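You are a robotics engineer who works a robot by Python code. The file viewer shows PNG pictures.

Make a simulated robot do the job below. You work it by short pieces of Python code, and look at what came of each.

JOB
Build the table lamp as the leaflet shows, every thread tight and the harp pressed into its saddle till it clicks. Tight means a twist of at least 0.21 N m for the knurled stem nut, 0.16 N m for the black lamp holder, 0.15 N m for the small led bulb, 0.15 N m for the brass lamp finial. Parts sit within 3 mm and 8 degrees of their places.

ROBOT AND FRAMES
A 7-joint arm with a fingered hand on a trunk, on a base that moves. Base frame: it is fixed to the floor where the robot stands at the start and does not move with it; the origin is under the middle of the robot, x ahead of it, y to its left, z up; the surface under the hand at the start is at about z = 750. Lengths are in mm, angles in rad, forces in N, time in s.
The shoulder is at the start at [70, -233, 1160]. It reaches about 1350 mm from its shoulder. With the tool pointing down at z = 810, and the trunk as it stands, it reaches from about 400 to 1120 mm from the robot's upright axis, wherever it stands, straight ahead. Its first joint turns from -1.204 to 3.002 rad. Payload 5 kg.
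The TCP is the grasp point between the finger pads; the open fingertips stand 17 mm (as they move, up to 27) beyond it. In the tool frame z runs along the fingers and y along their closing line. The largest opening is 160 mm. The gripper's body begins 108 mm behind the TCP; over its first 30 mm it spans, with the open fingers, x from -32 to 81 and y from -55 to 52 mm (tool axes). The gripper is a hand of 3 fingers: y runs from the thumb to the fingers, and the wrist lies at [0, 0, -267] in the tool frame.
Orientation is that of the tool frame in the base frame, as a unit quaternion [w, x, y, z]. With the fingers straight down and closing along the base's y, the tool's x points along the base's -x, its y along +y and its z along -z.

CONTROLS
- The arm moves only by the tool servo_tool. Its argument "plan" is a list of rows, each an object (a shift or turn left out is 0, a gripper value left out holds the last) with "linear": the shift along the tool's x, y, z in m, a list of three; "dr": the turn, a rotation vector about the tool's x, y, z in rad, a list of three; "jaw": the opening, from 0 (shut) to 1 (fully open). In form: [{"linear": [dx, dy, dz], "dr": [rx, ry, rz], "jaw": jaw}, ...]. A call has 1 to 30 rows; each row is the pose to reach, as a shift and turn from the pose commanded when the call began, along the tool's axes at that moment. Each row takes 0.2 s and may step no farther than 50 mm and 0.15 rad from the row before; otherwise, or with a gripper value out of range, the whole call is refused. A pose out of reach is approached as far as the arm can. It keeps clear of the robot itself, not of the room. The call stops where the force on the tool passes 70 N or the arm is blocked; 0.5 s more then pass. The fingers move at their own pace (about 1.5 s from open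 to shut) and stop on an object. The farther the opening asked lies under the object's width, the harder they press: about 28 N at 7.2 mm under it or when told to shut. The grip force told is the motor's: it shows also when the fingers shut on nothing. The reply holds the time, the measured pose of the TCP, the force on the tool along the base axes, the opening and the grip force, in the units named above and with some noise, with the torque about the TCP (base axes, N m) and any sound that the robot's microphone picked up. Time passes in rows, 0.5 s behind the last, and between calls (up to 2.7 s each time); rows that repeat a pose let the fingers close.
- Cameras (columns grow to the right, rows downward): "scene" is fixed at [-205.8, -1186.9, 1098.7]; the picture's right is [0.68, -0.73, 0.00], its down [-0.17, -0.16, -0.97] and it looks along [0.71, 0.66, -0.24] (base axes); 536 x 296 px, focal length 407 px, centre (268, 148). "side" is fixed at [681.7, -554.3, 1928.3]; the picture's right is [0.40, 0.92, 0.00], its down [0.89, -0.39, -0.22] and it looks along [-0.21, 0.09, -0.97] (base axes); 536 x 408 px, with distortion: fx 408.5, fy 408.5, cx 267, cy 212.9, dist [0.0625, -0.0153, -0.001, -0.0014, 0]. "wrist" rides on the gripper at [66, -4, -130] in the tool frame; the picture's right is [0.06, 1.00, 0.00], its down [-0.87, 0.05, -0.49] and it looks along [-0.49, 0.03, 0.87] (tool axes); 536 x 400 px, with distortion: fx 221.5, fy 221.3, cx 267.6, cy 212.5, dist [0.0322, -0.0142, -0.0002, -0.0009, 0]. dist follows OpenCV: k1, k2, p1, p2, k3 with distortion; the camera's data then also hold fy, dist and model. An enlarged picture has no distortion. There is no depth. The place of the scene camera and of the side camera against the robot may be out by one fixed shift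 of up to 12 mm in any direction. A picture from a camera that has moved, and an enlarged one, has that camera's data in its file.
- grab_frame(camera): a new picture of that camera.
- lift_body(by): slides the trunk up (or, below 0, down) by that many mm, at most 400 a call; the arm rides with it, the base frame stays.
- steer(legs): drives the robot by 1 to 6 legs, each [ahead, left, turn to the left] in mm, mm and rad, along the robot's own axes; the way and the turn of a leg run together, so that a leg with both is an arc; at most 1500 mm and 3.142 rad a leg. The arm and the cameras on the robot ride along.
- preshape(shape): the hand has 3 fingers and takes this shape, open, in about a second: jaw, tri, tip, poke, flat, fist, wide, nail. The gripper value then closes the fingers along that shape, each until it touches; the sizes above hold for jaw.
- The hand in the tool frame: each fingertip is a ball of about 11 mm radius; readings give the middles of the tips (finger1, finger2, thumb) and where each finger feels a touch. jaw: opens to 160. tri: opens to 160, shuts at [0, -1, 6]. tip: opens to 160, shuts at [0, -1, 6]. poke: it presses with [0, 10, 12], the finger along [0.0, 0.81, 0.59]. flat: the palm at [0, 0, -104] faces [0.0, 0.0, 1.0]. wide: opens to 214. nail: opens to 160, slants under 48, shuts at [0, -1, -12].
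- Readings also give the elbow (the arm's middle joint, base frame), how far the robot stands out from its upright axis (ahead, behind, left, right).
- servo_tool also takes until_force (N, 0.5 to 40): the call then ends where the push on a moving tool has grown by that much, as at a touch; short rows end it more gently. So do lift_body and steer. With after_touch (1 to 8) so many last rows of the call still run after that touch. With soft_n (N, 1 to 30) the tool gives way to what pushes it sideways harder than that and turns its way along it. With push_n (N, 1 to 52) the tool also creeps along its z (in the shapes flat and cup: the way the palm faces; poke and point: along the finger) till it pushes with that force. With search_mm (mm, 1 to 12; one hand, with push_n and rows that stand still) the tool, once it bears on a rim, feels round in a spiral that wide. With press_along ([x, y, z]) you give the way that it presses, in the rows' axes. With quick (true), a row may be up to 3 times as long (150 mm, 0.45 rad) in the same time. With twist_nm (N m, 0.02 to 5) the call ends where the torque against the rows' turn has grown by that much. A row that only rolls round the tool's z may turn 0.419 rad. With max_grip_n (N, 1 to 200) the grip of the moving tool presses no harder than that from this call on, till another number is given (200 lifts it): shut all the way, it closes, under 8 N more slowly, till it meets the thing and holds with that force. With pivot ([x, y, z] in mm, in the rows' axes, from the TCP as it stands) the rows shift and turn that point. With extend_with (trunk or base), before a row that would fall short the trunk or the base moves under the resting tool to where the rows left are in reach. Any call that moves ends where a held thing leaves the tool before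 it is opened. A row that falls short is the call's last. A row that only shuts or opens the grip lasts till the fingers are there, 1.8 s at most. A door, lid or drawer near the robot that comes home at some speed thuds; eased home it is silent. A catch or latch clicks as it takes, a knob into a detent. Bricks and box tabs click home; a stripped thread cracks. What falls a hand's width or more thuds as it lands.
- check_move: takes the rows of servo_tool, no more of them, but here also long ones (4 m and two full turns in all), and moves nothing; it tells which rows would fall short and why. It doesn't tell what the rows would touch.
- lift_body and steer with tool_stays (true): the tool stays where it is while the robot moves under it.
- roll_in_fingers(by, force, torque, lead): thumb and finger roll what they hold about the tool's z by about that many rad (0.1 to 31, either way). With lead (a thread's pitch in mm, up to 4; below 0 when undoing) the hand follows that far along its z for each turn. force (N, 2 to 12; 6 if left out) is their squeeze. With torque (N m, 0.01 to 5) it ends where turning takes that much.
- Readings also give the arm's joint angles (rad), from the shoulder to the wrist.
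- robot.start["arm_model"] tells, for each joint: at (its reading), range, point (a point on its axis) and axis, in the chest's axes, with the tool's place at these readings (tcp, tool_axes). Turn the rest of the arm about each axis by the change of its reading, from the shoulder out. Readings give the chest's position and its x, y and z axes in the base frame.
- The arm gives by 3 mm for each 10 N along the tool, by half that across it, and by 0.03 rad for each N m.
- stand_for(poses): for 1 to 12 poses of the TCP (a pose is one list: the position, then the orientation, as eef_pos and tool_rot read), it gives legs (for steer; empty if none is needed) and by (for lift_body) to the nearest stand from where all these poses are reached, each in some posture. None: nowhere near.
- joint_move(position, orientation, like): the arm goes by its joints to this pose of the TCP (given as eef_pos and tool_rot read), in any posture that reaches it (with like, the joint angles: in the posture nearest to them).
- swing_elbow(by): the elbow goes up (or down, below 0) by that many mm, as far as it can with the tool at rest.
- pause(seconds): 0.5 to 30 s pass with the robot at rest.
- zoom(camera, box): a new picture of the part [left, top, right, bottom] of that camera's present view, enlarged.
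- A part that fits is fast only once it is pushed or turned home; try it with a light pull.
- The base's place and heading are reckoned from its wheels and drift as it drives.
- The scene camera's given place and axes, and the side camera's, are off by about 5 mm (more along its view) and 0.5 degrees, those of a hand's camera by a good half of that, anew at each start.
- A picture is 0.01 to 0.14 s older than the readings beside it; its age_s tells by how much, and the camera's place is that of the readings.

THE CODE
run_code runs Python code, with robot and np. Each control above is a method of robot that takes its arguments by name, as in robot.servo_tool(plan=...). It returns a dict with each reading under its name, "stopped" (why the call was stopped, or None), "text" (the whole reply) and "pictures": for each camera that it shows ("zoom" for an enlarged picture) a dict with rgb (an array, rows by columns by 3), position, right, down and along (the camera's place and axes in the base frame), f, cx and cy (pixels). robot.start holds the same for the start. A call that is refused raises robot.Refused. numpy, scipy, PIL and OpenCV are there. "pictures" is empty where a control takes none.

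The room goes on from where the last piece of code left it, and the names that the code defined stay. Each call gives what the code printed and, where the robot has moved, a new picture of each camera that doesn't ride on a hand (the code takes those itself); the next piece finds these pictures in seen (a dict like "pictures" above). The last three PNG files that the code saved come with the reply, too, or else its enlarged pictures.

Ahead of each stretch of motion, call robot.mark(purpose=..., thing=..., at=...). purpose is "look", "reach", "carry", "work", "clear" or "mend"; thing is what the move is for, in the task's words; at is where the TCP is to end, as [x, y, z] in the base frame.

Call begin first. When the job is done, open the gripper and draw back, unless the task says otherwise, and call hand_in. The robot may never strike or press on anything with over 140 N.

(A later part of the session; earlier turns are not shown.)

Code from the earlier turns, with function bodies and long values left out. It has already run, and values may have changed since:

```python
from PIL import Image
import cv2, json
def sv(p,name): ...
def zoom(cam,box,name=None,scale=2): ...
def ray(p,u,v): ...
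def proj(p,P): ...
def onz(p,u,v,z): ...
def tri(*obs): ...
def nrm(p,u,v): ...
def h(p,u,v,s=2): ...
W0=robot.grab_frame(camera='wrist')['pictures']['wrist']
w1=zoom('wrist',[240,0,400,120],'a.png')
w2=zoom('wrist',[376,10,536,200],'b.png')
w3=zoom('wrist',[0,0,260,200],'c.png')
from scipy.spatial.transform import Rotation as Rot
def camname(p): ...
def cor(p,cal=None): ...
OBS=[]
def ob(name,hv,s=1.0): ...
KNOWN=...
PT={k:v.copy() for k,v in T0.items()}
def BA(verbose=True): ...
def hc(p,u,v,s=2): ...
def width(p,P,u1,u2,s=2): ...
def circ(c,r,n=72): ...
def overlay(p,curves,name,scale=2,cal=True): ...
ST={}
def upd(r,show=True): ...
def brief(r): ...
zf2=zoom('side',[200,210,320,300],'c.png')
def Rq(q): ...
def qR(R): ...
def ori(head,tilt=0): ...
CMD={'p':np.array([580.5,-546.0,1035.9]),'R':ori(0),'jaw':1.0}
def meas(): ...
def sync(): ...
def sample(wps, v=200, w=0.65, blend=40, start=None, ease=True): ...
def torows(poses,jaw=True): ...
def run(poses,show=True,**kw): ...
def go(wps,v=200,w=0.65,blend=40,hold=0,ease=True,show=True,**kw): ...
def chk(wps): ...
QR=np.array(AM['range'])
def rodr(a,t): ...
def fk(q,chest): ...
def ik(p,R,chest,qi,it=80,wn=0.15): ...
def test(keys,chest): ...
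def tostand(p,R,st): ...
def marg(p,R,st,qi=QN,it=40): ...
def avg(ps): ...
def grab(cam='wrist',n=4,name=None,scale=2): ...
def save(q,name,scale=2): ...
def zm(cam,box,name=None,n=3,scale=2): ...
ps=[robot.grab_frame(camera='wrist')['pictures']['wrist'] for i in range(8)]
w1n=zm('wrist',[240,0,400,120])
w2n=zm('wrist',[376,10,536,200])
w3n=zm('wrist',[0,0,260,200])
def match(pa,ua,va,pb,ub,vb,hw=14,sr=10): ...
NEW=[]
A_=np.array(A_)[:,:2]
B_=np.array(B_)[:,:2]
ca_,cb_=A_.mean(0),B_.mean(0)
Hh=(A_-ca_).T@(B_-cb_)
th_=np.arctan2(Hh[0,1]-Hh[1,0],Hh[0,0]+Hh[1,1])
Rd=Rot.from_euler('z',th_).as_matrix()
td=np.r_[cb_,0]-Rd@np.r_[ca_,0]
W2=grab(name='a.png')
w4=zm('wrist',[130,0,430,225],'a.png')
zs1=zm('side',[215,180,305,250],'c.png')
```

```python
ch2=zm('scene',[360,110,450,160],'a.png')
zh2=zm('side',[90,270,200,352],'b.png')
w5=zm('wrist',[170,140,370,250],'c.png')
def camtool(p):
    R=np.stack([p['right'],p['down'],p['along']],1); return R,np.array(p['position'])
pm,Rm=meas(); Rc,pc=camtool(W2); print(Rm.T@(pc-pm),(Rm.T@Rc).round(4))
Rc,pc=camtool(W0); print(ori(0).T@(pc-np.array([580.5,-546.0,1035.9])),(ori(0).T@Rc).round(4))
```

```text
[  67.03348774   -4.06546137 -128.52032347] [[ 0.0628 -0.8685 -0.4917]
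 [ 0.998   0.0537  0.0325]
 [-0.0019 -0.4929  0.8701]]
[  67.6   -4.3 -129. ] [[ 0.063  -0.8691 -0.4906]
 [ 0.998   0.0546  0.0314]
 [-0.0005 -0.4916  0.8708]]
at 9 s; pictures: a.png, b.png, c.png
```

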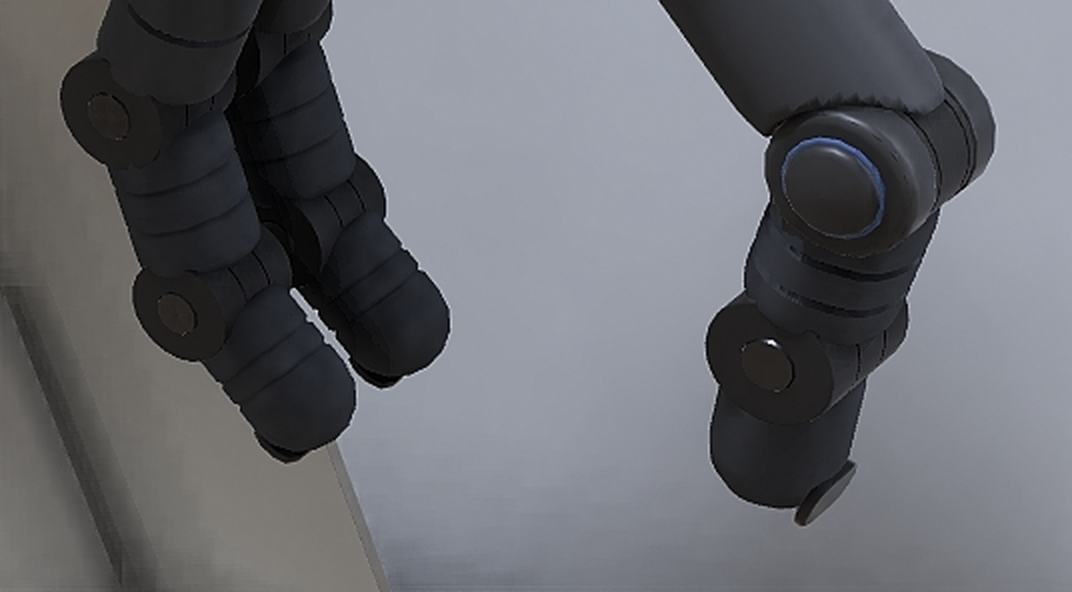

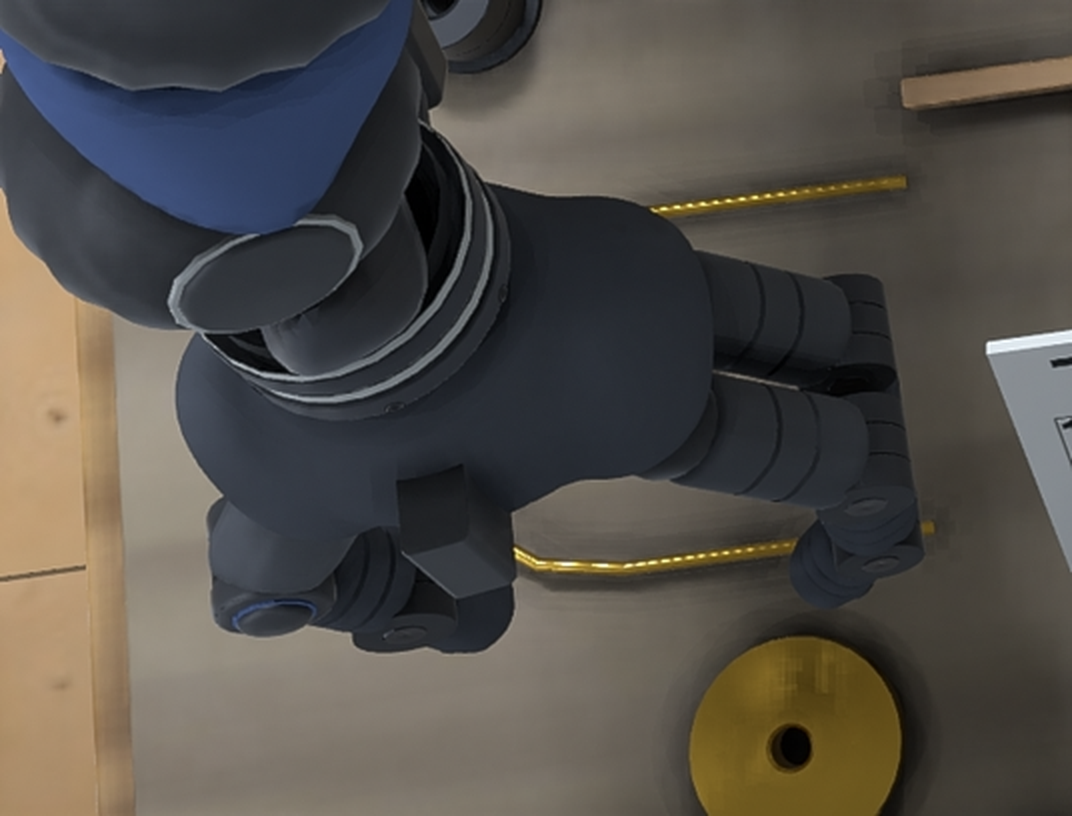

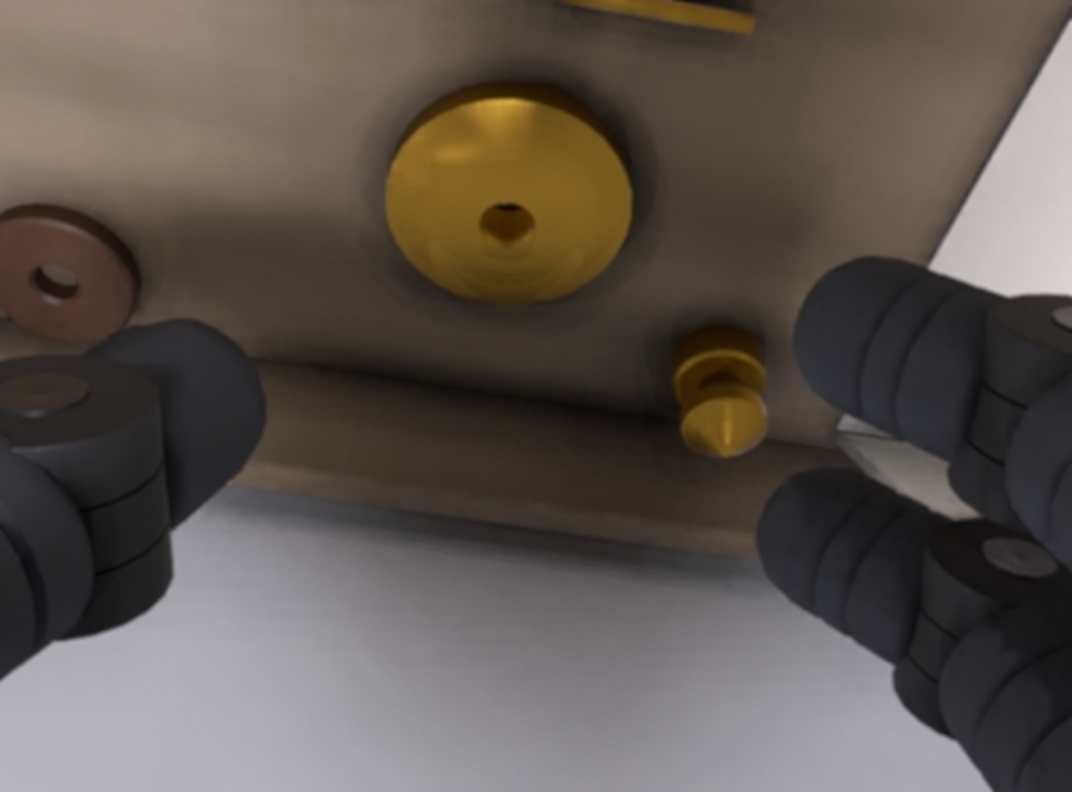

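```python
MR=ori(0).T@camtool(W0)[0]; U,_,Vt=np.linalg.svd(MR); MR=U@Vt; MP=np.array([67.3,-4.2,-128.8])
def toolpose(p):
    Rc,pc=camtool(p); U,_,Vt=np.linalg.svd(Rc); R=U@Vt@MR.T; return pc-R@MP,R
p2,R2=toolpose(W2); print(p2,meas()[0])
ft=np.array(ST['fingertips'])
for nm,i,uv,uw in(('f1b',0,(297,394),(873,336)),('f2b',1,(394,320),(829,538)),('thb',2,(777,441),(178,405))):
    KNOWN[nm]=(p2+R2@ft[i],0.6); ob(nm,h(ch2,*uv),1.5); ob(nm,h(w5,*uw),2.0)
ob('f2b',h(zh2,830,568),2.0); ob('thb',h(zh2,468,608),2.0)
for k,o in dict(foot=h(w5,507,223),sp1=h(w5,56,281),finial=h(w5,727,457)).items(): ob(k,o,1.0)
for k,o in dict(harp_tip=h(w4,83,142),harp_l1=h(w4,792,47),harp_l2=h(w4,644,440),lf1=h(w4,989,201)).items(): ob(k,o,1.0)
ob('stem1',h(zs1,500,217)); ob('stem0',h(zs1,520,461)); ob('foot',h(zh2,790,747))
BA(['foot','sp1','stem0','stem1','finial','harp_l1','f1b','f2b','thb'])
for k in('f1b','f2b','thb'): print(KNOWN[k][0].round(1))
def intool(p,pt,Rt):
    q=dict(cor(p)); q['position']=Rt.T@(q['position']-pt)
    for k in('right','down','along'): q[k]=Rt.T@q[k]
    return q
pa=Rd@np.array([580.5,-546,1035.9])+td
qa=intool(zf2,pa,Rd@ori(0)); qb=intool(zh2,p2,R2)
for a,b in(((578,583),(512,579)),((519,608),(457,597))):
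    print(tri((qa,a[0]/2,a[1]/2),(qb,b[0]/2,b[1]/2)))
```

```text
[ 612.31136721 -821.26550463  899.37349076] [ 611.8 -821.5  899.4]
side [-7.55  2.14 -2.07] [ 0.1   0.12 -0.14] sd [2.3 2.5 1.8] [0.13 0.12 0.09]
scene [ 0.29  5.92 -8.8 ] [-0.24 -0.47 -0.51] sd [1.9 2.8 1.5] [0.15 0.11 0.09]
wrist [ 0.15  1.7  -7.9 ] [ 0.1   0.04 -0.17] sd [0.5 0.6 0.6] [0.15 0.07 0.09]
f1b [ 606.3 -775.7  888.5] [0.5 0.4 0.5]
f2b [ 633.9 -779.8  899.3] [0.5 0.4 0.4]
finial [ 726.8 -780.3  798.2] [1.  0.6 0.8]
foot [ 669.1 -832.5  776.6] [0.7 0.5 0.7]
harp_l1 [ 537.5 -750.9  764.2] [0.7 0.6 0.7]
sp1 [ 685.2 -948.7  770.1] [0.8 0.6 0.8]
stem0 [ 447.2 -484.5  790.2] [0.8 0.7 0.8]
stem1 [ 447.1 -484.5 1019.1] [0.8 0.7 0.7]
thb [ 607.7 -865.8  895.3] [0.5 0.4 0.5]
rms 0.43 []
[ 606.6 -775.9  888.5]
[ 633.8 -779.8  899.3]
[ 607.7 -865.7  895.6]
(array([ -48.7587355 ,    6.37796515, -125.22778246]), [np.float64(0.20112848563398306), np.float64(0.20112848563403843)])
(array([ -48.29788965,   -6.73377658, -122.19328334]), [np.float64(0.4603362170279138), np.float64(0.4603362170279149)])
at 9 s; pictures: none, as the robot has not moved
```

```python
ZT=PT['foot'][2]-14
def pinchR(head,tilt,dy):
    return ori(head,tilt)@Rot.from_euler('z',np.arctan2(15,dy)).as_matrix()
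Rf=pinchR(12,28,77.2)
PF=np.array([7.5,-0.6,5.8])   # middle between the two tip centres, tool frame
def tcp_for(P,R,off): return np.array(P,float)-R@off
tgt=tcp_for([PT['foot'][0],PT['foot'][1],ZT+11.2],Rf,PF); print(tgt)
chk([(tgt+[0,0,30],Rf),(tgt,Rf),([560,-780,1000],),([447,-484,1050],),([447,-484,800],)])
robot.mark(purpose='reach',thing='brass foot plate',at=[float(a) for a in tgt])
r=upd(robot.preshape(shape='jaw')); CMD['jaw']=1.0
r=go([([640,-832,865],None,75),(tgt+[0,0,32],Rf,66)],v=100,w=0.4,hold=1)
W3=grab(); w6=zm('wrist',[160,110,380,275],'a.png'); c6=zm('scene',[375,155,465,205],'b.png')
print(toolpose(W3)[0],CMD['p'])
```

```text
[ 673.11656529 -832.46795019  782.38686061]
every row is in reach
fingertips at the last pose, as now bent (base frame): [[434.0, -440.0, 792.0], [460.0, -440.0, 806.0], [450.0, -529.0, 793.0]]
clock: 10.3 | eef_pos: [611.8, -822.6, 898.2] | tool_rot: [0.173, 0.067, 0.983, -0.011] | force: [-0.9, -0.3, -0.3] | wrist_torque: [0.04, 0.02, 0.01] | finger_gap: 159.1 | gripper_force: 0.0 | fingertips: [[15.0, 89.4, 6.5], [-15.1, 89.8, 5.9], [0.0, -90.7, 4.9]] | elbow: [79.8, -663.5, 1331.8]
clock: 13.2 | eef_pos: [671.4, -828.9, 817.7] | tool_rot: [0.24, -0.01, 0.97, 0.047] | force: [0.1, 1.0, -0.1] | wrist_torque: [-0.01, 0.01, -0.01] | finger_gap: 65.7 | gripper_force: 0.0 | fingertips: [[15.5, 43.3, 5.5], [-14.1, 42.9, 6.2], [0.6, -45.1, 4.7]] | elbow: [114.1, -671.3, 1254.7] | joints allow a turn about the tool's z of: [3.142, -4.538]
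  err [-1.7  3.6  3.3] [-0.17 -0.34  0.12]
[ 672.48894442 -828.76224443  818.38302673] [ 673.11656529 -832.46795019  814.38686061]
at 13 s; pictures: scene, side, a.png, b.png
```

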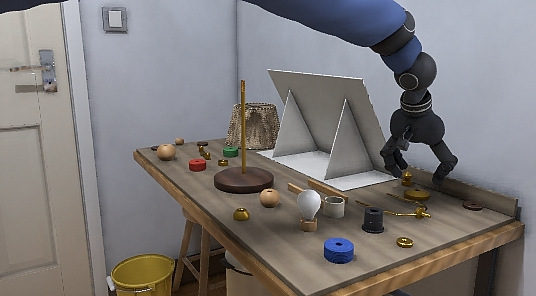

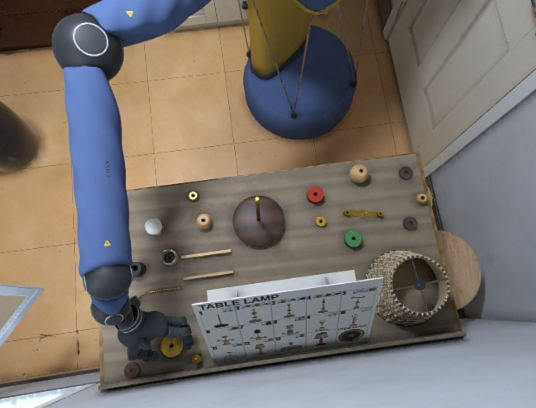

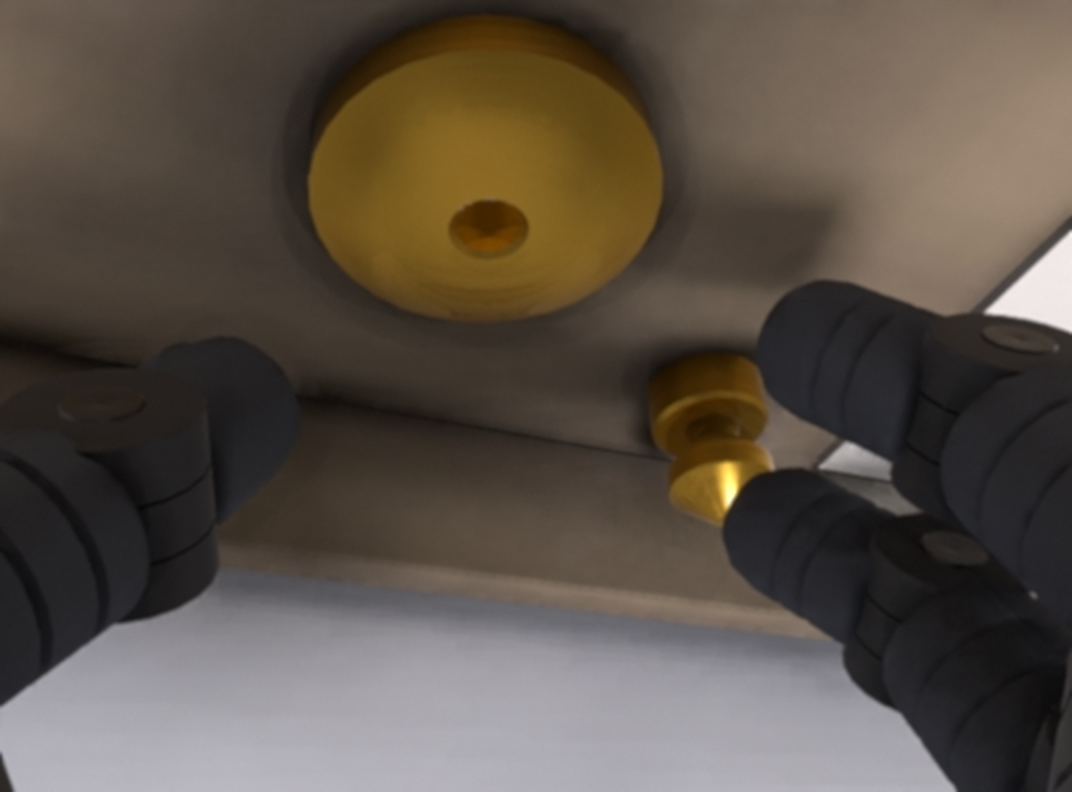

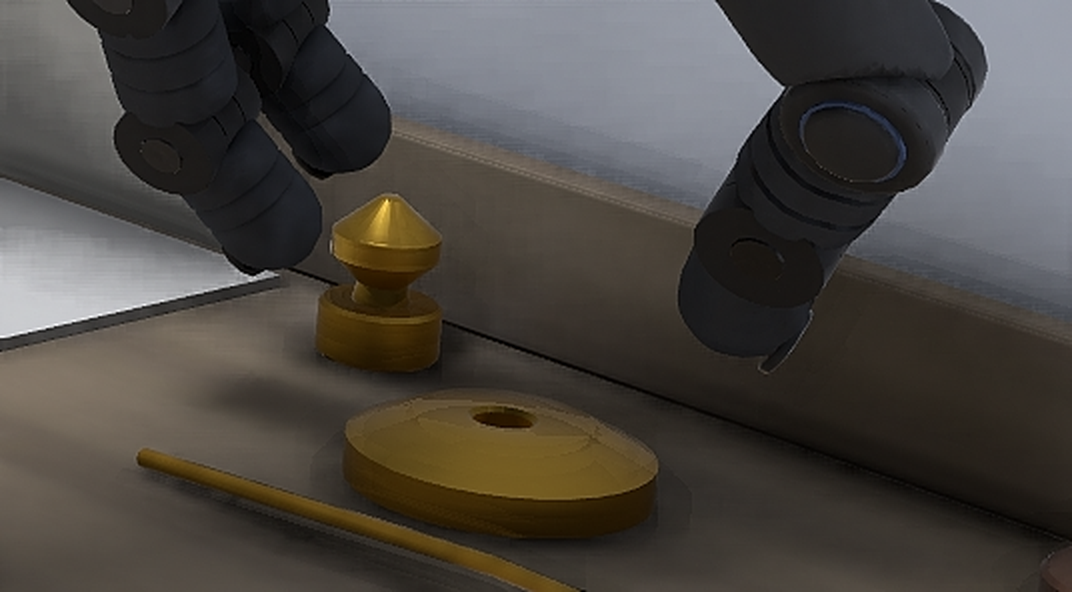

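```python
def addtips(tag,wp,obs,sd=0.6):
    p,R=toolpose(wp); ft=np.array(ST['fingertips'])
    for i,os in obs.items():
        nm=f't{i}{tag}'; KNOWN[nm]=(p+R@ft[i],sd)
        for o in os: ob(nm,o,1.5)
ob('foot',h(w6,489,228),0.8); ob('foot',h(c6,504,417),0.8); ob('finial',h(c6,389,194)); ob('harp_l2',h(c6,141,457))
addtips('c',W3,{0:[h(c6,262,210)],1:[h(c6,335,116)],2:[h(c6,744,291)]})
BA(['foot','stem1'])
F=PT['foot']; ZT=F[2]-14
overlay(w6,[circ(F,6.3),circ(F-[0,0,6.7],28.75),circ(F-[0,0,14],28.75)],'a.png')
def here():
    # best estimate of the present tool pose: mean of the reading and the hand camera's pose
    p,R=toolpose(robot.grab_frame(camera='wrist')['pictures']['wrist']); pm,Rm=meas()
    return (p*0.6+pm*0.4),R
def rebase():
    CMD['p'],CMD['R']=here()
rebase(); print(CMD)
```

```text
side [-7.8   2.1  -2.19] [ 0.1   0.13 -0.13] sd [2.3 2.5 1.7] [0.13 0.12 0.08]
scene [ 0.28  6.7  -8.77] [-0.2  -0.46 -0.52] sd [1.8 2.6 1.4] [0.14 0.1  0.08]
wrist [-0.13  1.28 -8.06] [ 0.03  0.06 -0.14] sd [0.4 0.5 0.6] [0.13 0.07 0.09]
foot [ 669.4 -832.5  776.5] [0.7 0.4 0.5]
stem1 [ 447.1 -484.5 1019. ] [0.7 0.7 0.7]
rms 0.44 []
{'p': array([ 672.05336665, -828.81734666,  818.10981604]), 'R': array([[-0.88341419, -0.04201806,  0.46670532],
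       [ 0.00406114,  0.99524773,  0.0972906 ],
       [-0.46857538,  0.08784325, -0.87904532]]), 'jaw': 0.4125}
at 13 s; pictures: a.png
```

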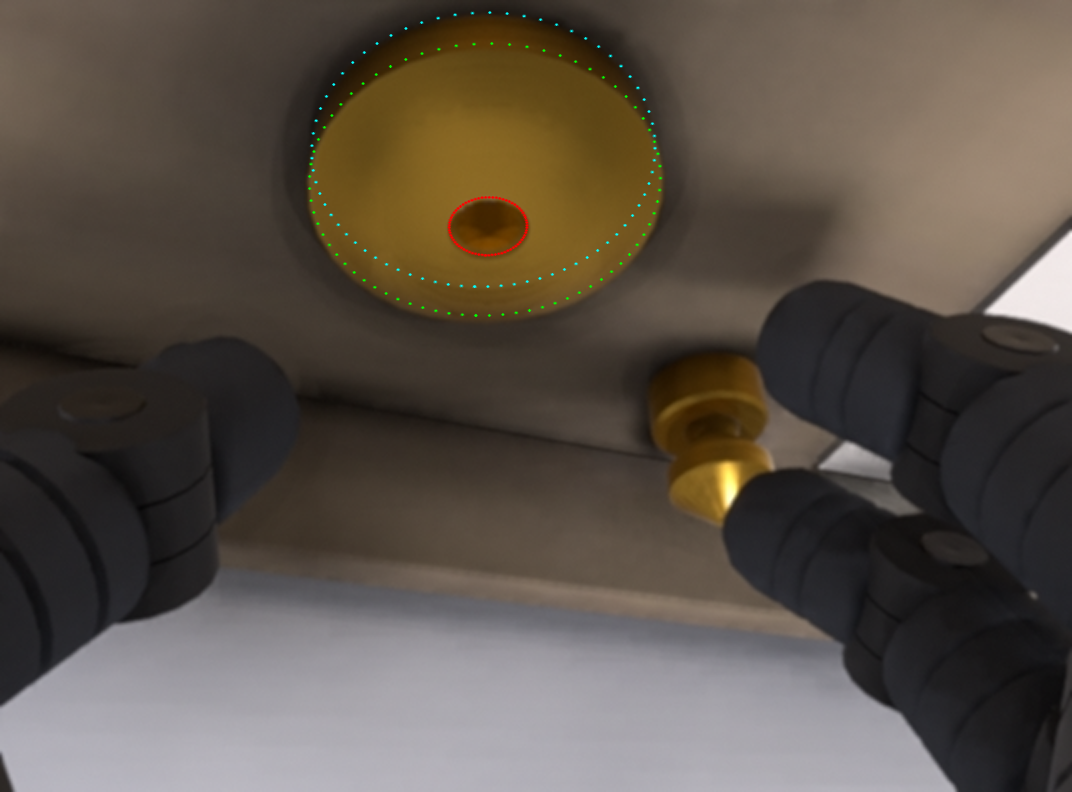

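```python
PF=np.array([7.9,-0.8,5.2])
tgt=tcp_for([F[0]+0.3,F[1],ZT+13],Rf,PF); print(tgt)
r=go([(tgt+[0,0,14],Rf),(tgt+[0,0,-4],Rf)],v=20,blend=5,ease=False,until_force=3)
W4=grab(); w7=zm('wrist',[160,130,380,295],'a.png'); c7=zm('scene',[375,165,465,215],'b.png')
p,R=here(); print(p, [(p+R@np.array(t)).round(1) for t in ST['fingertips']])
```

```text
[ 674.33847288 -832.24089777  783.78305824]
clock: 15.7 | eef_pos: [674.5, -837.7, 785.8] | tool_rot: [0.234, -0.008, 0.971, 0.046] | force: [0.1, 0.9, 2.1] | wrist_torque: [-0.07, -0.03, 0.0] | finger_gap: 65.4 | gripper_force: 0.1 | fingertips: [[15.5, 43.3, 5.5], [-14.1, 42.9, 6.2], [0.6, -45.1, 4.7]] | touch: [-, -, [7.2, -49.8, 18.5]] | elbow: [128.0, -669.9, 1232.9] | joints allow a turn about the tool's z of: [3.142, -4.538] | stopped in row 10: the force on the tool changed by as much as was asked; the commanded pose now lies on the row's line, as far along as the tool got
  err [ 0.2 -5.5  6. ] [-0.24  0.36 -0.1 ]
[ 675.01291416 -837.0049274   785.27857146] [array([ 662.2, -793.3,  777.1]), array([ 688.9, -793.8,  789.9]), array([ 678.2, -881.5,  777. ])]
at 16 s; pictures: scene, side, a.png, b.png
```

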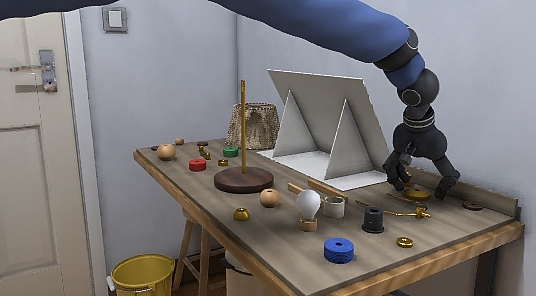

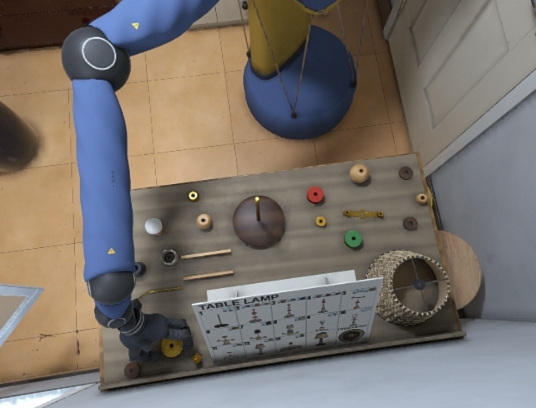

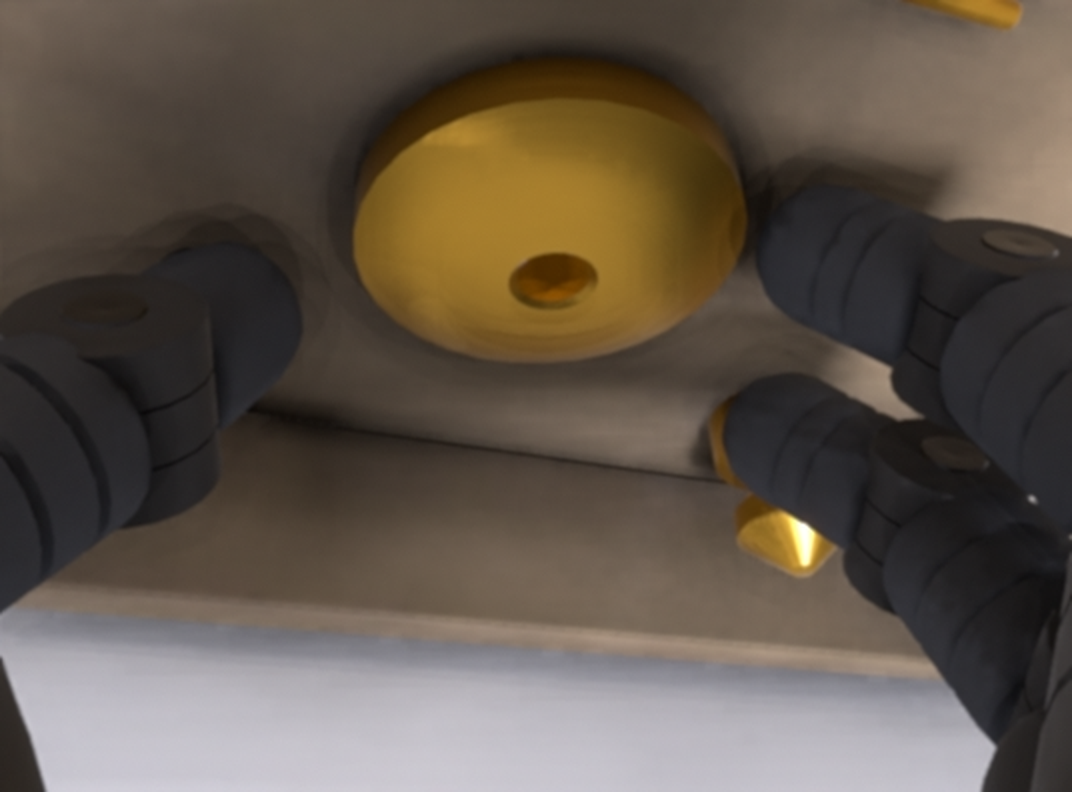

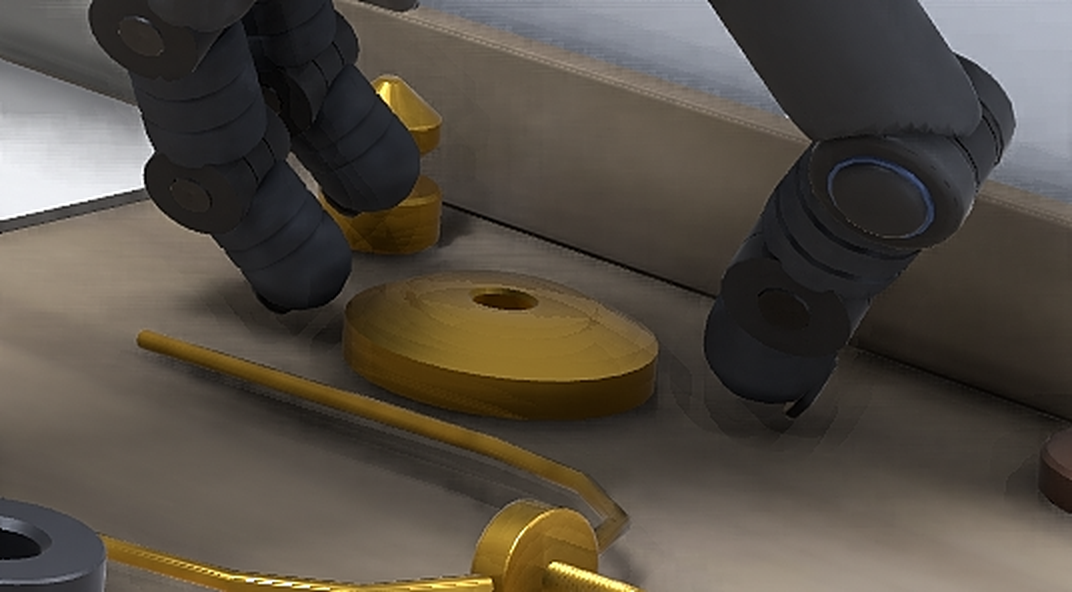

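```python
rebase()
a12=np.array([np.cos(np.radians(12)),np.sin(np.radians(12)),0])
Rg=Rot.from_rotvec(-a12*np.radians(1.3)).as_matrix()@CMD['R']
pg=np.array([674.2,-832.9,CMD['p'][2]-1.3])
ps=sample([(pg,Rg,58)],v=12,w=0.1,ease=False)
ps+=[(pg,Rg,49/160)]*3
r=run(ps,max_grip_n=12)
w7=zm('wrist',[160,130,380,295],'a.png'); c7=zm('scene',[375,165,465,215],'b.png')
p,R=here(); print(p, [(p+R@np.array(t)).round(1) for t in ST['fingertips']])
```

```text
clock: 17.6 | eef_pos: [672.1, -832.3, 785.1] | tool_rot: [0.234, -0.01, 0.971, 0.037] | force: [-0.2, 1.0, 4.9] | mean force: [-0.08, 0.86, 4.81] | wrist_torque: [0.0, 0.02, -0.03] | finger_gap: 42.0 | gripper_force: 1.5 | fingertips: [[14.9, 33.9, 5.9], [-14.3, 31.7, 6.0], [0.6, -30.0, 3.6]] | touch: [[16.6, 27.5, 12.0], -, [4.0, -26.4, 11.9]] | elbow: [124.0, -667.2, 1238.2] | joints allow a turn about the tool's z of: [3.142, -4.538]
[ 673.35803385 -831.99554911  785.80435037] [array([ 661.5, -797.8,  776. ]), array([ 687.7, -799.9,  789.1]), array([ 675.6, -861.6,  780.3])]
at 18 s; pictures: scene, side, a.png, b.png
```

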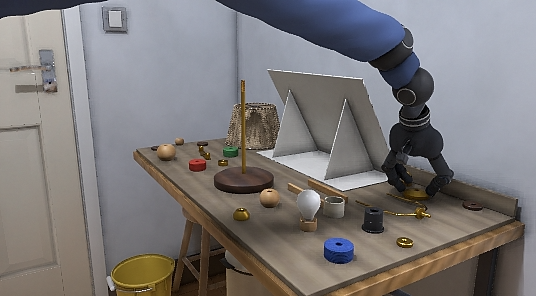

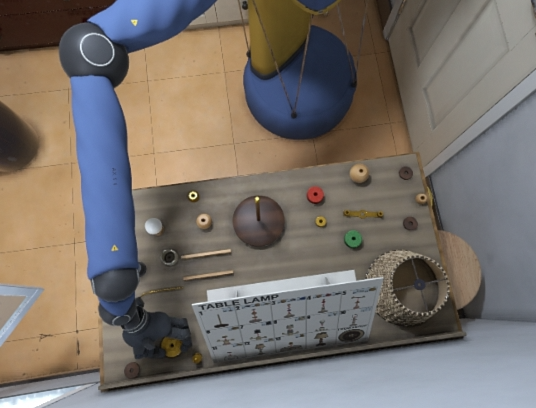

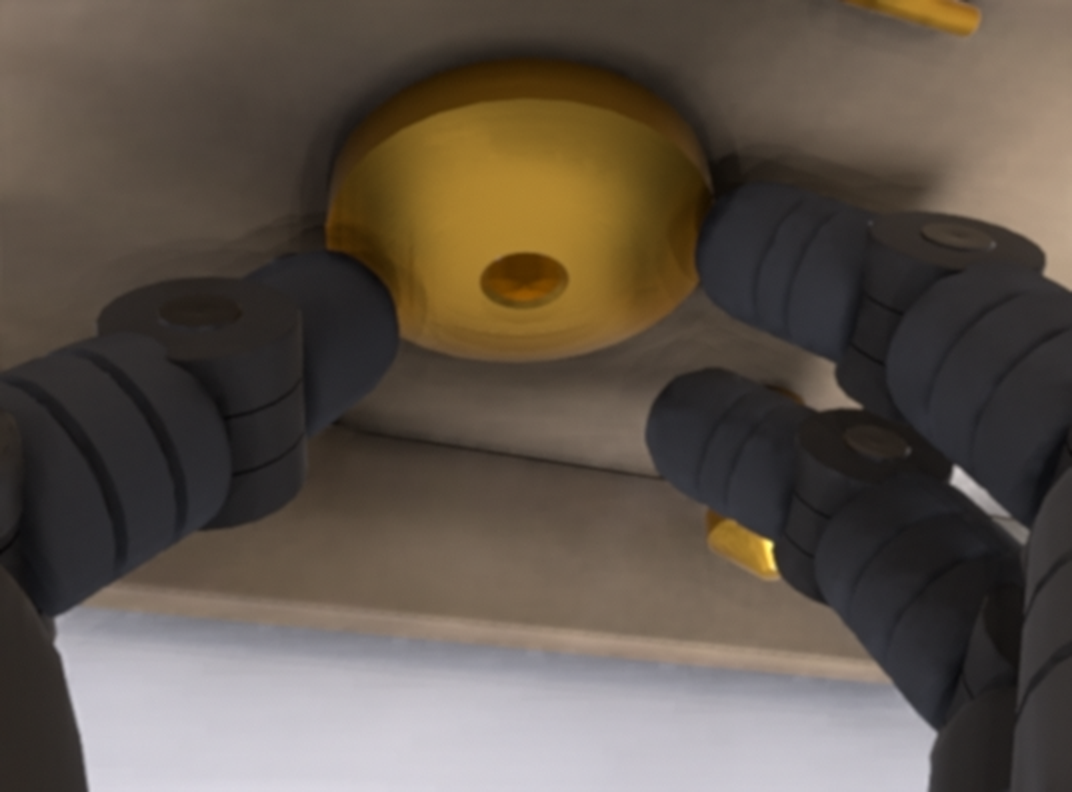

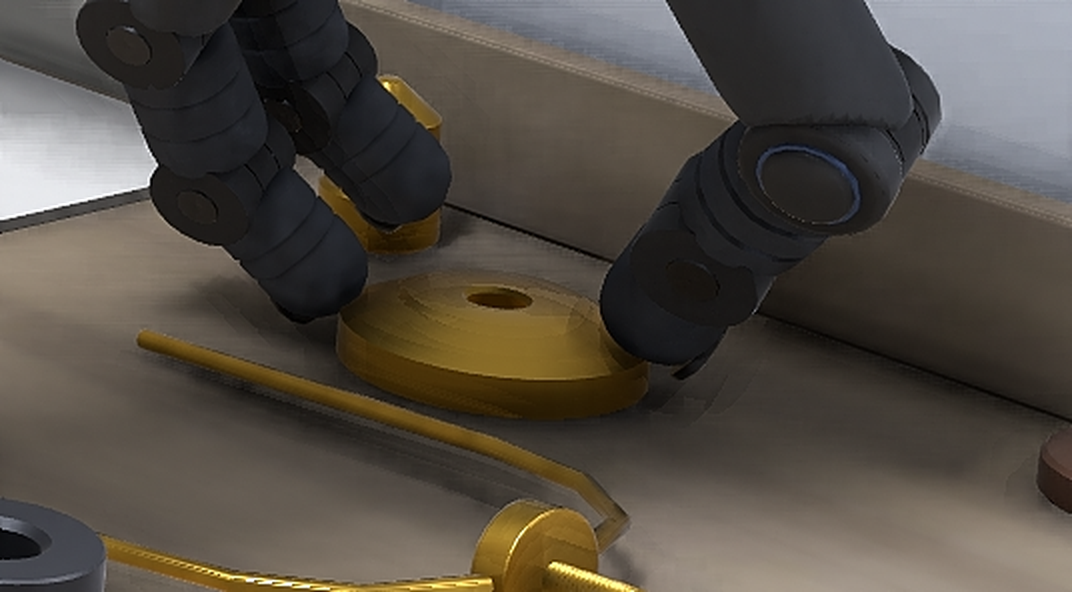

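```python
def stand(): 
    return ST['robot x, y, heading']
def chestT():
    return np.array(ST['chest position'],float),np.array(ST['chest axes'],float).T
def IK(p,R,qi=None,dz=0,it=60,wn=0.15):
    c,Rc=chestT(); c=c+[0,0,dz]
    q,e,pts=ik(Rc.T@(np.array(p,float)-c),Rc.T@R,np.zeros(3),ST['joint angles'] if qi is None else qi,it=it,wn=wn)
    return q,e,pts@Rc.T+c
def rep(nm,p,R,qi=None,dz=0):
    q,e,pts=IK(p,R,qi,dz); m=np.minimum(q-QR[:,0],QR[:,1]-q)
    print(f'{nm:12s} err {e:4.0f} m {m.min():.2f}(j{m.argmin()+1})',q.round(2),'elb',pts[3].round(0),'j5',pts[4].round(0),'j6',pts[5].round(0)); return q
def upR(head,tilt,dy):  # camera up, thumb and finger2 level
    return ori(head,tilt)@Rot.from_euler('z',np.pi-np.arctan2(15,dy)).as_matrix()
for hd in(-15,10,30,50):
    for sgn in(1,-1):
        qi=np.array(ST['joint angles']); qi[6]=sgn*2.5
        R=upR(hd,70,75); rep(f'plate{hd} {sgn}',[669,-832,776],R,qi)
for hd in(10,30,50,70):
    for z in(1050,805):
        qi=np.array(ST['joint angles']); qi[6]=-2.5
        rep(f'stem{hd} {z}',[447,-484,z],upR(hd,70,75),qi)
for hd in(10,30,50):
    for z in(1050,805):
        rep(f'dn{hd} {z}',[447,-484,z],pinchR(hd,55,75))
```

```text
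plate-15 1   err    0 m 0.18(j7) [ 2.06  2.04 -2.3   1.46 -0.02 -0.21  2.82] elb [ -64. -708. 1028.] j5 [ 337. -763.  896.] j6 [ 427. -767.  867.]
plate-15 -1  err    0 m 0.23(j7) [ 0.24  1.81 -1.37  1.43  0.54 -0.36 -2.78] elb [ 112. -673. 1255.] j5 [ 345. -775.  914.] j6 [ 427. -767.  867.]
plate10 1    err    0 m 0.27(j3) [ 2.01  1.97 -2.29  1.2  -0.05  0.41  2.73] elb [ -34. -710. 1053.] j5 [ 339. -853.  904.] j6 [ 422. -875.  867.]
plate10 -1   err    0 m 0.19(j7) [ 0.39  1.72 -1.59  1.12  0.83  0.17 -2.81] elb [ 114. -680. 1199.] j5 [ 331. -878.  891.] j6 [ 422. -876.  867.]
plate30 1    err    0 m 0.07(j3) [ 2.29  1.86 -2.49  0.84 -0.32  0.93  2.43] elb [  46. -692. 1043.] j5 [ 384. -920.  921.] j6 [ 452. -957.  867.]
plate30 -1   err    0 m 0.25(j5) [ 0.12  1.44 -1.31  0.46  1.21  0.66 -2.5 ] elb [ 147. -654. 1049.] j5 [ 359. -966.  852.] j6 [ 452. -957.  867.]
plate50 1    err  576 m 0.00(j3) [ 2.78  1.77 -2.57  0.38 -0.09  1.6   2.48] elb [ 126. -667. 1064.] j5 [  379. -1006.  1014.] j6 [  442. -1074.   997.]
plate50 -1   err  679 m 0.08(j1) [ 2.88  1.82 -2.47  0.21  0.23  1.88 -2.76] elb [ 125. -663. 1041.] j5 [  316. -1035.   961.] j6 [  358. -1119.   966.]
stem10 1050  err   46 m 0.00(j7) [ 0.45  2.47 -1.46  2.37  0.66 -0.22 -3.  ] elb [-107. -579. 1537.] j5 [ 120. -562. 1177.] j6 [ 200. -528. 1141.]
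stem10 805   err  182 m 0.00(j7) [-0.13  1.98 -1.41  2.2   1.26 -0.37 -3.  ] elb [ 144. -633. 1344.] j5 [ 124. -576.  922.] j6 [ 200. -528.  896.]
stem30 1050  err   38 m 0.00(j7) [ 0.03  2.45 -1.5   2.17  1.17  0.15 -3.  ] elb [  48. -520. 1566.] j5 [ 146. -642. 1170.] j6 [ 230. -609. 1141.]
stem30 805   err  141 m 0.00(j7) [-0.42  2.02 -1.29  2.01  1.39 -0.03 -3.  ] elb [ 201. -596. 1347.] j5 [ 155. -656.  928.] j6 [ 230. -609.  896.]
stem50 1050  err   21 m 0.00(j7) [ 0.04  2.36 -1.46  1.95  1.25  0.51 -3.  ] elb [  62. -553. 1528.] j5 [ 200. -710. 1157.] j6 [ 286. -676. 1141.]
stem50 805   err  114 m 0.00(j5) [-0.58  2.02 -1.19  1.79  1.47  0.28 -3.  ] elb [ 229. -584. 1327.] j5 [ 211. -725.  925.] j6 [ 285. -676.  895.]
stem70 1050  err    2 m 0.00(j7) [ 0.23  2.22 -1.38  1.74  1.18  0.93 -3.  ] elb [  34. -616. 1462.] j5 [ 273. -753. 1137.] j6 [ 361. -720. 1141.]
stem70 805   err   86 m 0.00(j5) [-0.57  1.95 -1.09  1.56  1.47  0.64 -3.  ] elb [ 220. -601. 1299.] j5 [ 283. -770.  913.] j6 [ 361. -720.  893.]
dn10 1050    err    0 m 0.18(j4) [ 1.15  2.37 -1.23  2.33 -0.49 -0.09  0.56] elb [-238. -683. 1322.] j5 [ 159. -543. 1259.] j6 [ 232. -522. 1203.]
dn10 805     err    0 m 0.26(j4) [ 0.78  2.12 -1.7   2.26  0.29 -0.32  0.24] elb [ -69. -693. 1341.] j5 [ 166. -564. 1010.] j6 [ 232. -522.  958.]
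dn30 1050    err    0 m 0.19(j2) [ 1.1   2.37 -1.28  2.19 -0.34  0.3   0.28] elb [-232. -679. 1341.] j5 [ 179. -607. 1253.] j6 [ 258. -593. 1203.]
dn30 805     err    0 m 0.40(j4) [ 0.77  2.13 -1.69  2.11  0.28  0.11  0.08] elb [ -69. -692. 1346.] j5 [ 187. -622. 1013.] j6 [ 258. -593.  958.]
dn50 1050    err    0 m 0.25(j2) [ 0.97  2.32 -1.27  2.02 -0.24  0.68  0.07] elb [-183. -678. 1368.] j5 [ 226. -656. 1251.] j6 [ 307. -651. 1203.]
dn50 805     err    0 m 0.48(j2) [ 0.75  2.09 -1.63  1.95  0.22  0.5  -0.07] elb [ -45. -693. 1336.] j5 [ 234. -670. 1015.] j6 [ 307. -651.  958.]
at 18 s; pictures: none, as the robot has not moved
```

```python
print(onz(*hc(w7,524,280),PT['foot'][2]),onz(*hc(c7,499,298),PT['foot'][2]))
F=onz(*hc(w7,524,280),PT['foot'][2]); ZT=761.6
rebase(); CMD['jaw']=49/160
Rv=ori(0,0)
robot.mark(purpose='mend',thing='brass foot plate',at=[float(F[0]),float(F[1])-1,790])
p0=CMD['p'].copy()
ps=[(p0+[0,0,1],CMD['R'],66/160),(p0+[0,0,5],CMD['R'],66/160)]
ps+=sample([(p0+[-1,0,14],None,66),([F[0],F[1]-1,ZT+18.5+14],Rv,66)],v=40,w=0.4,start=ps[-1])
ps+=[ps[-1]]*2
r=run(ps)
W3=grab(); w6=zm('wrist',[160,130,380,295],'a.png'); c6=zm('scene',[375,165,465,215],'b.png')
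print(here()[0]-CMD['p'],Rot.from_matrix(here()[1]@Rv.T).as_rotvec())
```

```text
[ 669.07600116 -831.80822684  776.47935741] [ 668.66789916 -832.01366572  776.47935741]
clock: 22.6 | eef_pos: [669.7, -833.5, 791.2] | tool_rot: [0.002, -0.001, 1.0, 0.003] | force: [0.9, 0.2, 0.0] | mean force: [-0.24, -0.04, 0.08] | wrist_torque: [0.01, 0.0, -0.01] | finger_gap: 65.9 | gripper_force: 0.1 | fingertips: [[15.2, 44.6, 7.1], [-15.1, 42.6, 5.7], [0.1, -45.3, 4.3]] | elbow: [300.8, -531.5, 1285.2] | joints allow a turn about the tool's z of: [2.967, -4.538]
[ 1.17977883 -0.61218184 -2.23623051] [ 0.00558716 -0.00415151  0.00168551]
at 23 s; pictures: scene, side, a.png, b.png
```

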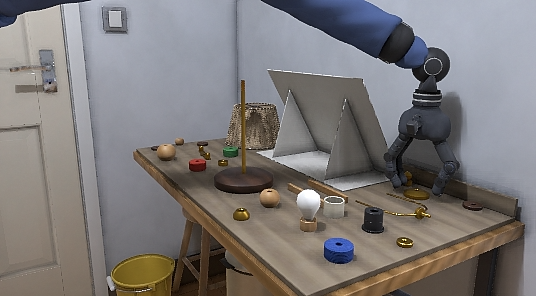

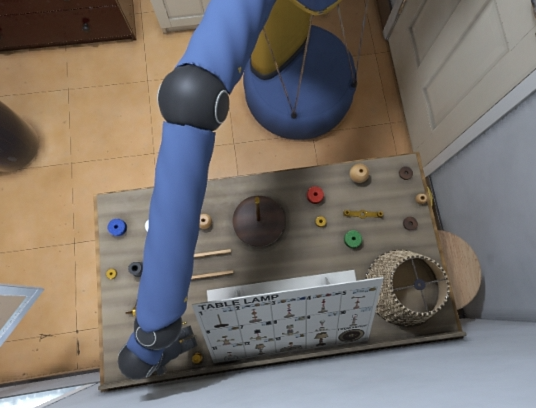

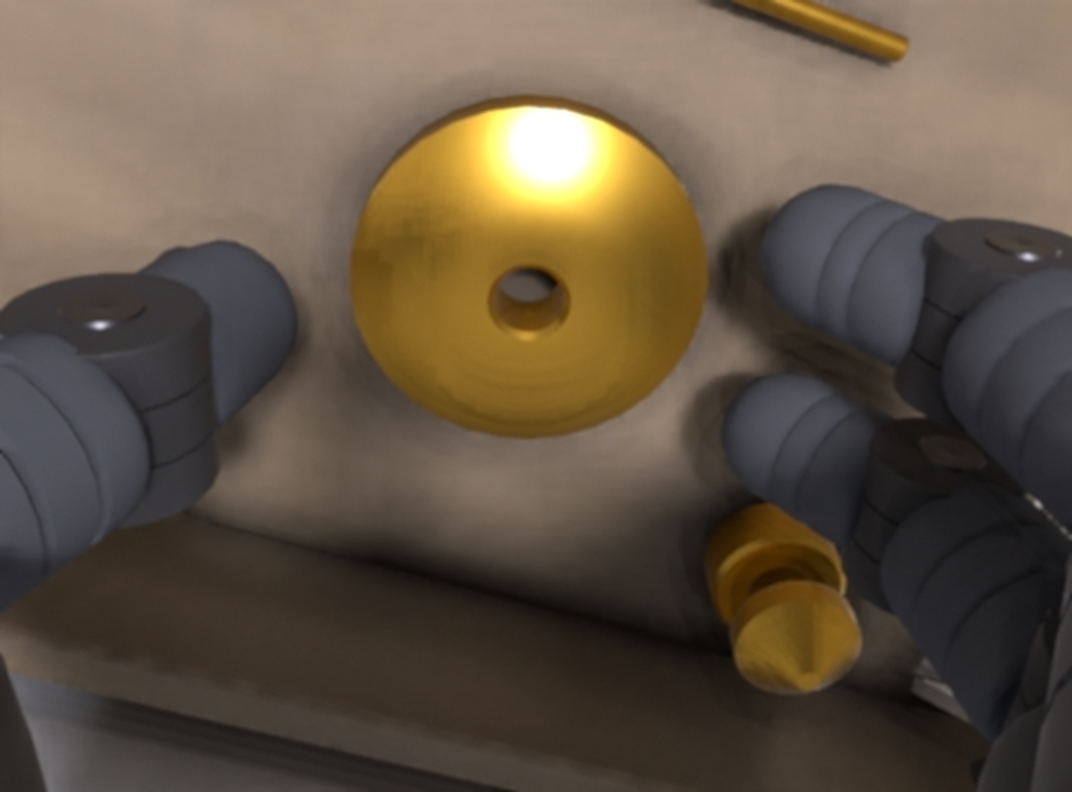

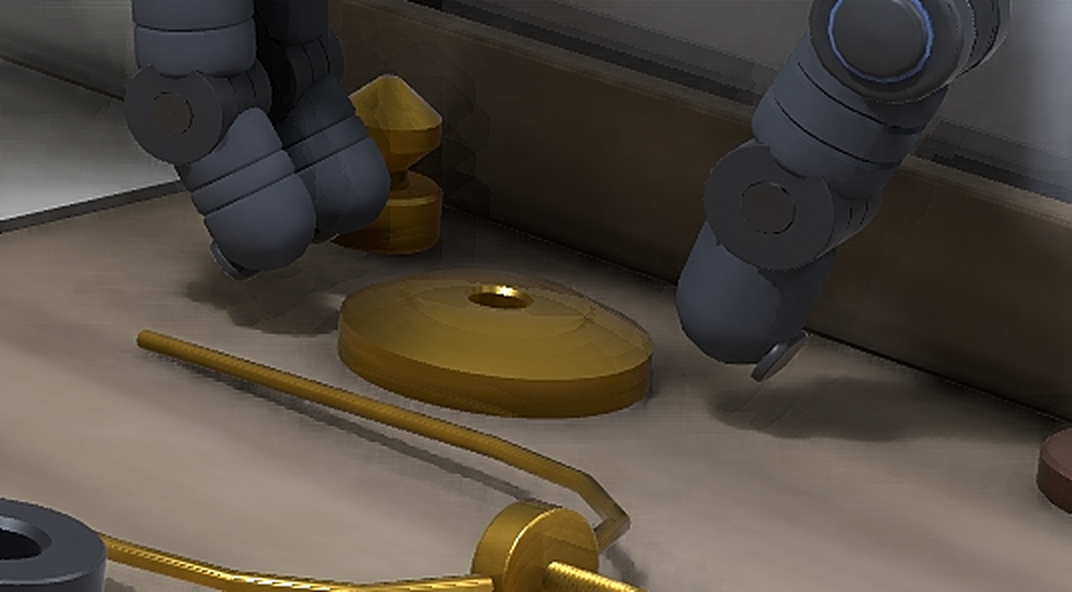

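```python
robot.mark(purpose='reach',thing='brass foot plate',at=[float(F[0]),float(F[1])-1,780])
c=CMD['p'].copy()
r=go([(c+[-0.8,0,-14],)],v=20,ease=False,until_force=3)
p=CMD['p'].copy();R=CMD['R']
r=run([(p,R,None)]*2+[(p,R,44/160)]*4,push_n=6,max_grip_n=15)
w7=zm('wrist',[160,130,380,295],'a.png'); c7=zm('scene',[375,165,465,215],'b.png')
p,R=here(); print(p, [(p+R@np.array(t)).round(1) for t in ST['fingertips']])
```

```text
clock: 24.1 | eef_pos: [667.3, -832.0, 780.9] | tool_rot: [0.002, -0.002, 1.0, 0.003] | force: [-0.5, -0.2, 0.4] | wrist_torque: [0.06, 0.02, 0.02] | finger_gap: 65.9 | gripper_force: 0.0 | fingertips: [[15.2, 44.6, 7.1], [-15.1, 42.6, 5.7], [0.1, -45.3, 4.3]] | touch: [[19.3, 44.2, 19.1], -, -] | elbow: [302.2, -529.3, 1281.0] | joints allow a turn about the tool's z of: [2.967, -4.363] | stopped in row 4: the force on the tool changed by as much as was asked; the commanded pose now lies on the row's line, as far along as the tool got
  err [-1.   0.8  0.8] [ 0.34 -0.23  0.23]
clock: 25.8 | eef_pos: [668.6, -832.2, 780.1] | tool_rot: [0.001, -0.002, 1.0, 0.002] | force: [-2.1, 1.4, 5.3] | mean force: [-0.7, 0.27, 4.7] | wrist_torque: [0.06, 0.05, 0.0] | finger_gap: 50.8 | gripper_force: 5.3 | fingertips: [[14.4, 35.6, 5.5], [-14.5, 34.8, 6.0], [-0.1, -34.8, 3.0]] | touch: [[12.8, 28.9, 11.2], [-12.9, 28.2, 11.5], [-0.9, -27.7, 9.7]] | elbow: [304.2, -532.7, 1278.2] | joints allow a turn about the tool's z of: [2.967, -4.363]
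[ 669.62901193 -832.46612731  780.90449627] [array([ 655.2, -796.9,  775.5]), array([ 684.1, -797.6,  775.1]), array([ 669.8, -867.3,  777.8])]
at 26 s; pictures: scene, side, a.png, b.png
```

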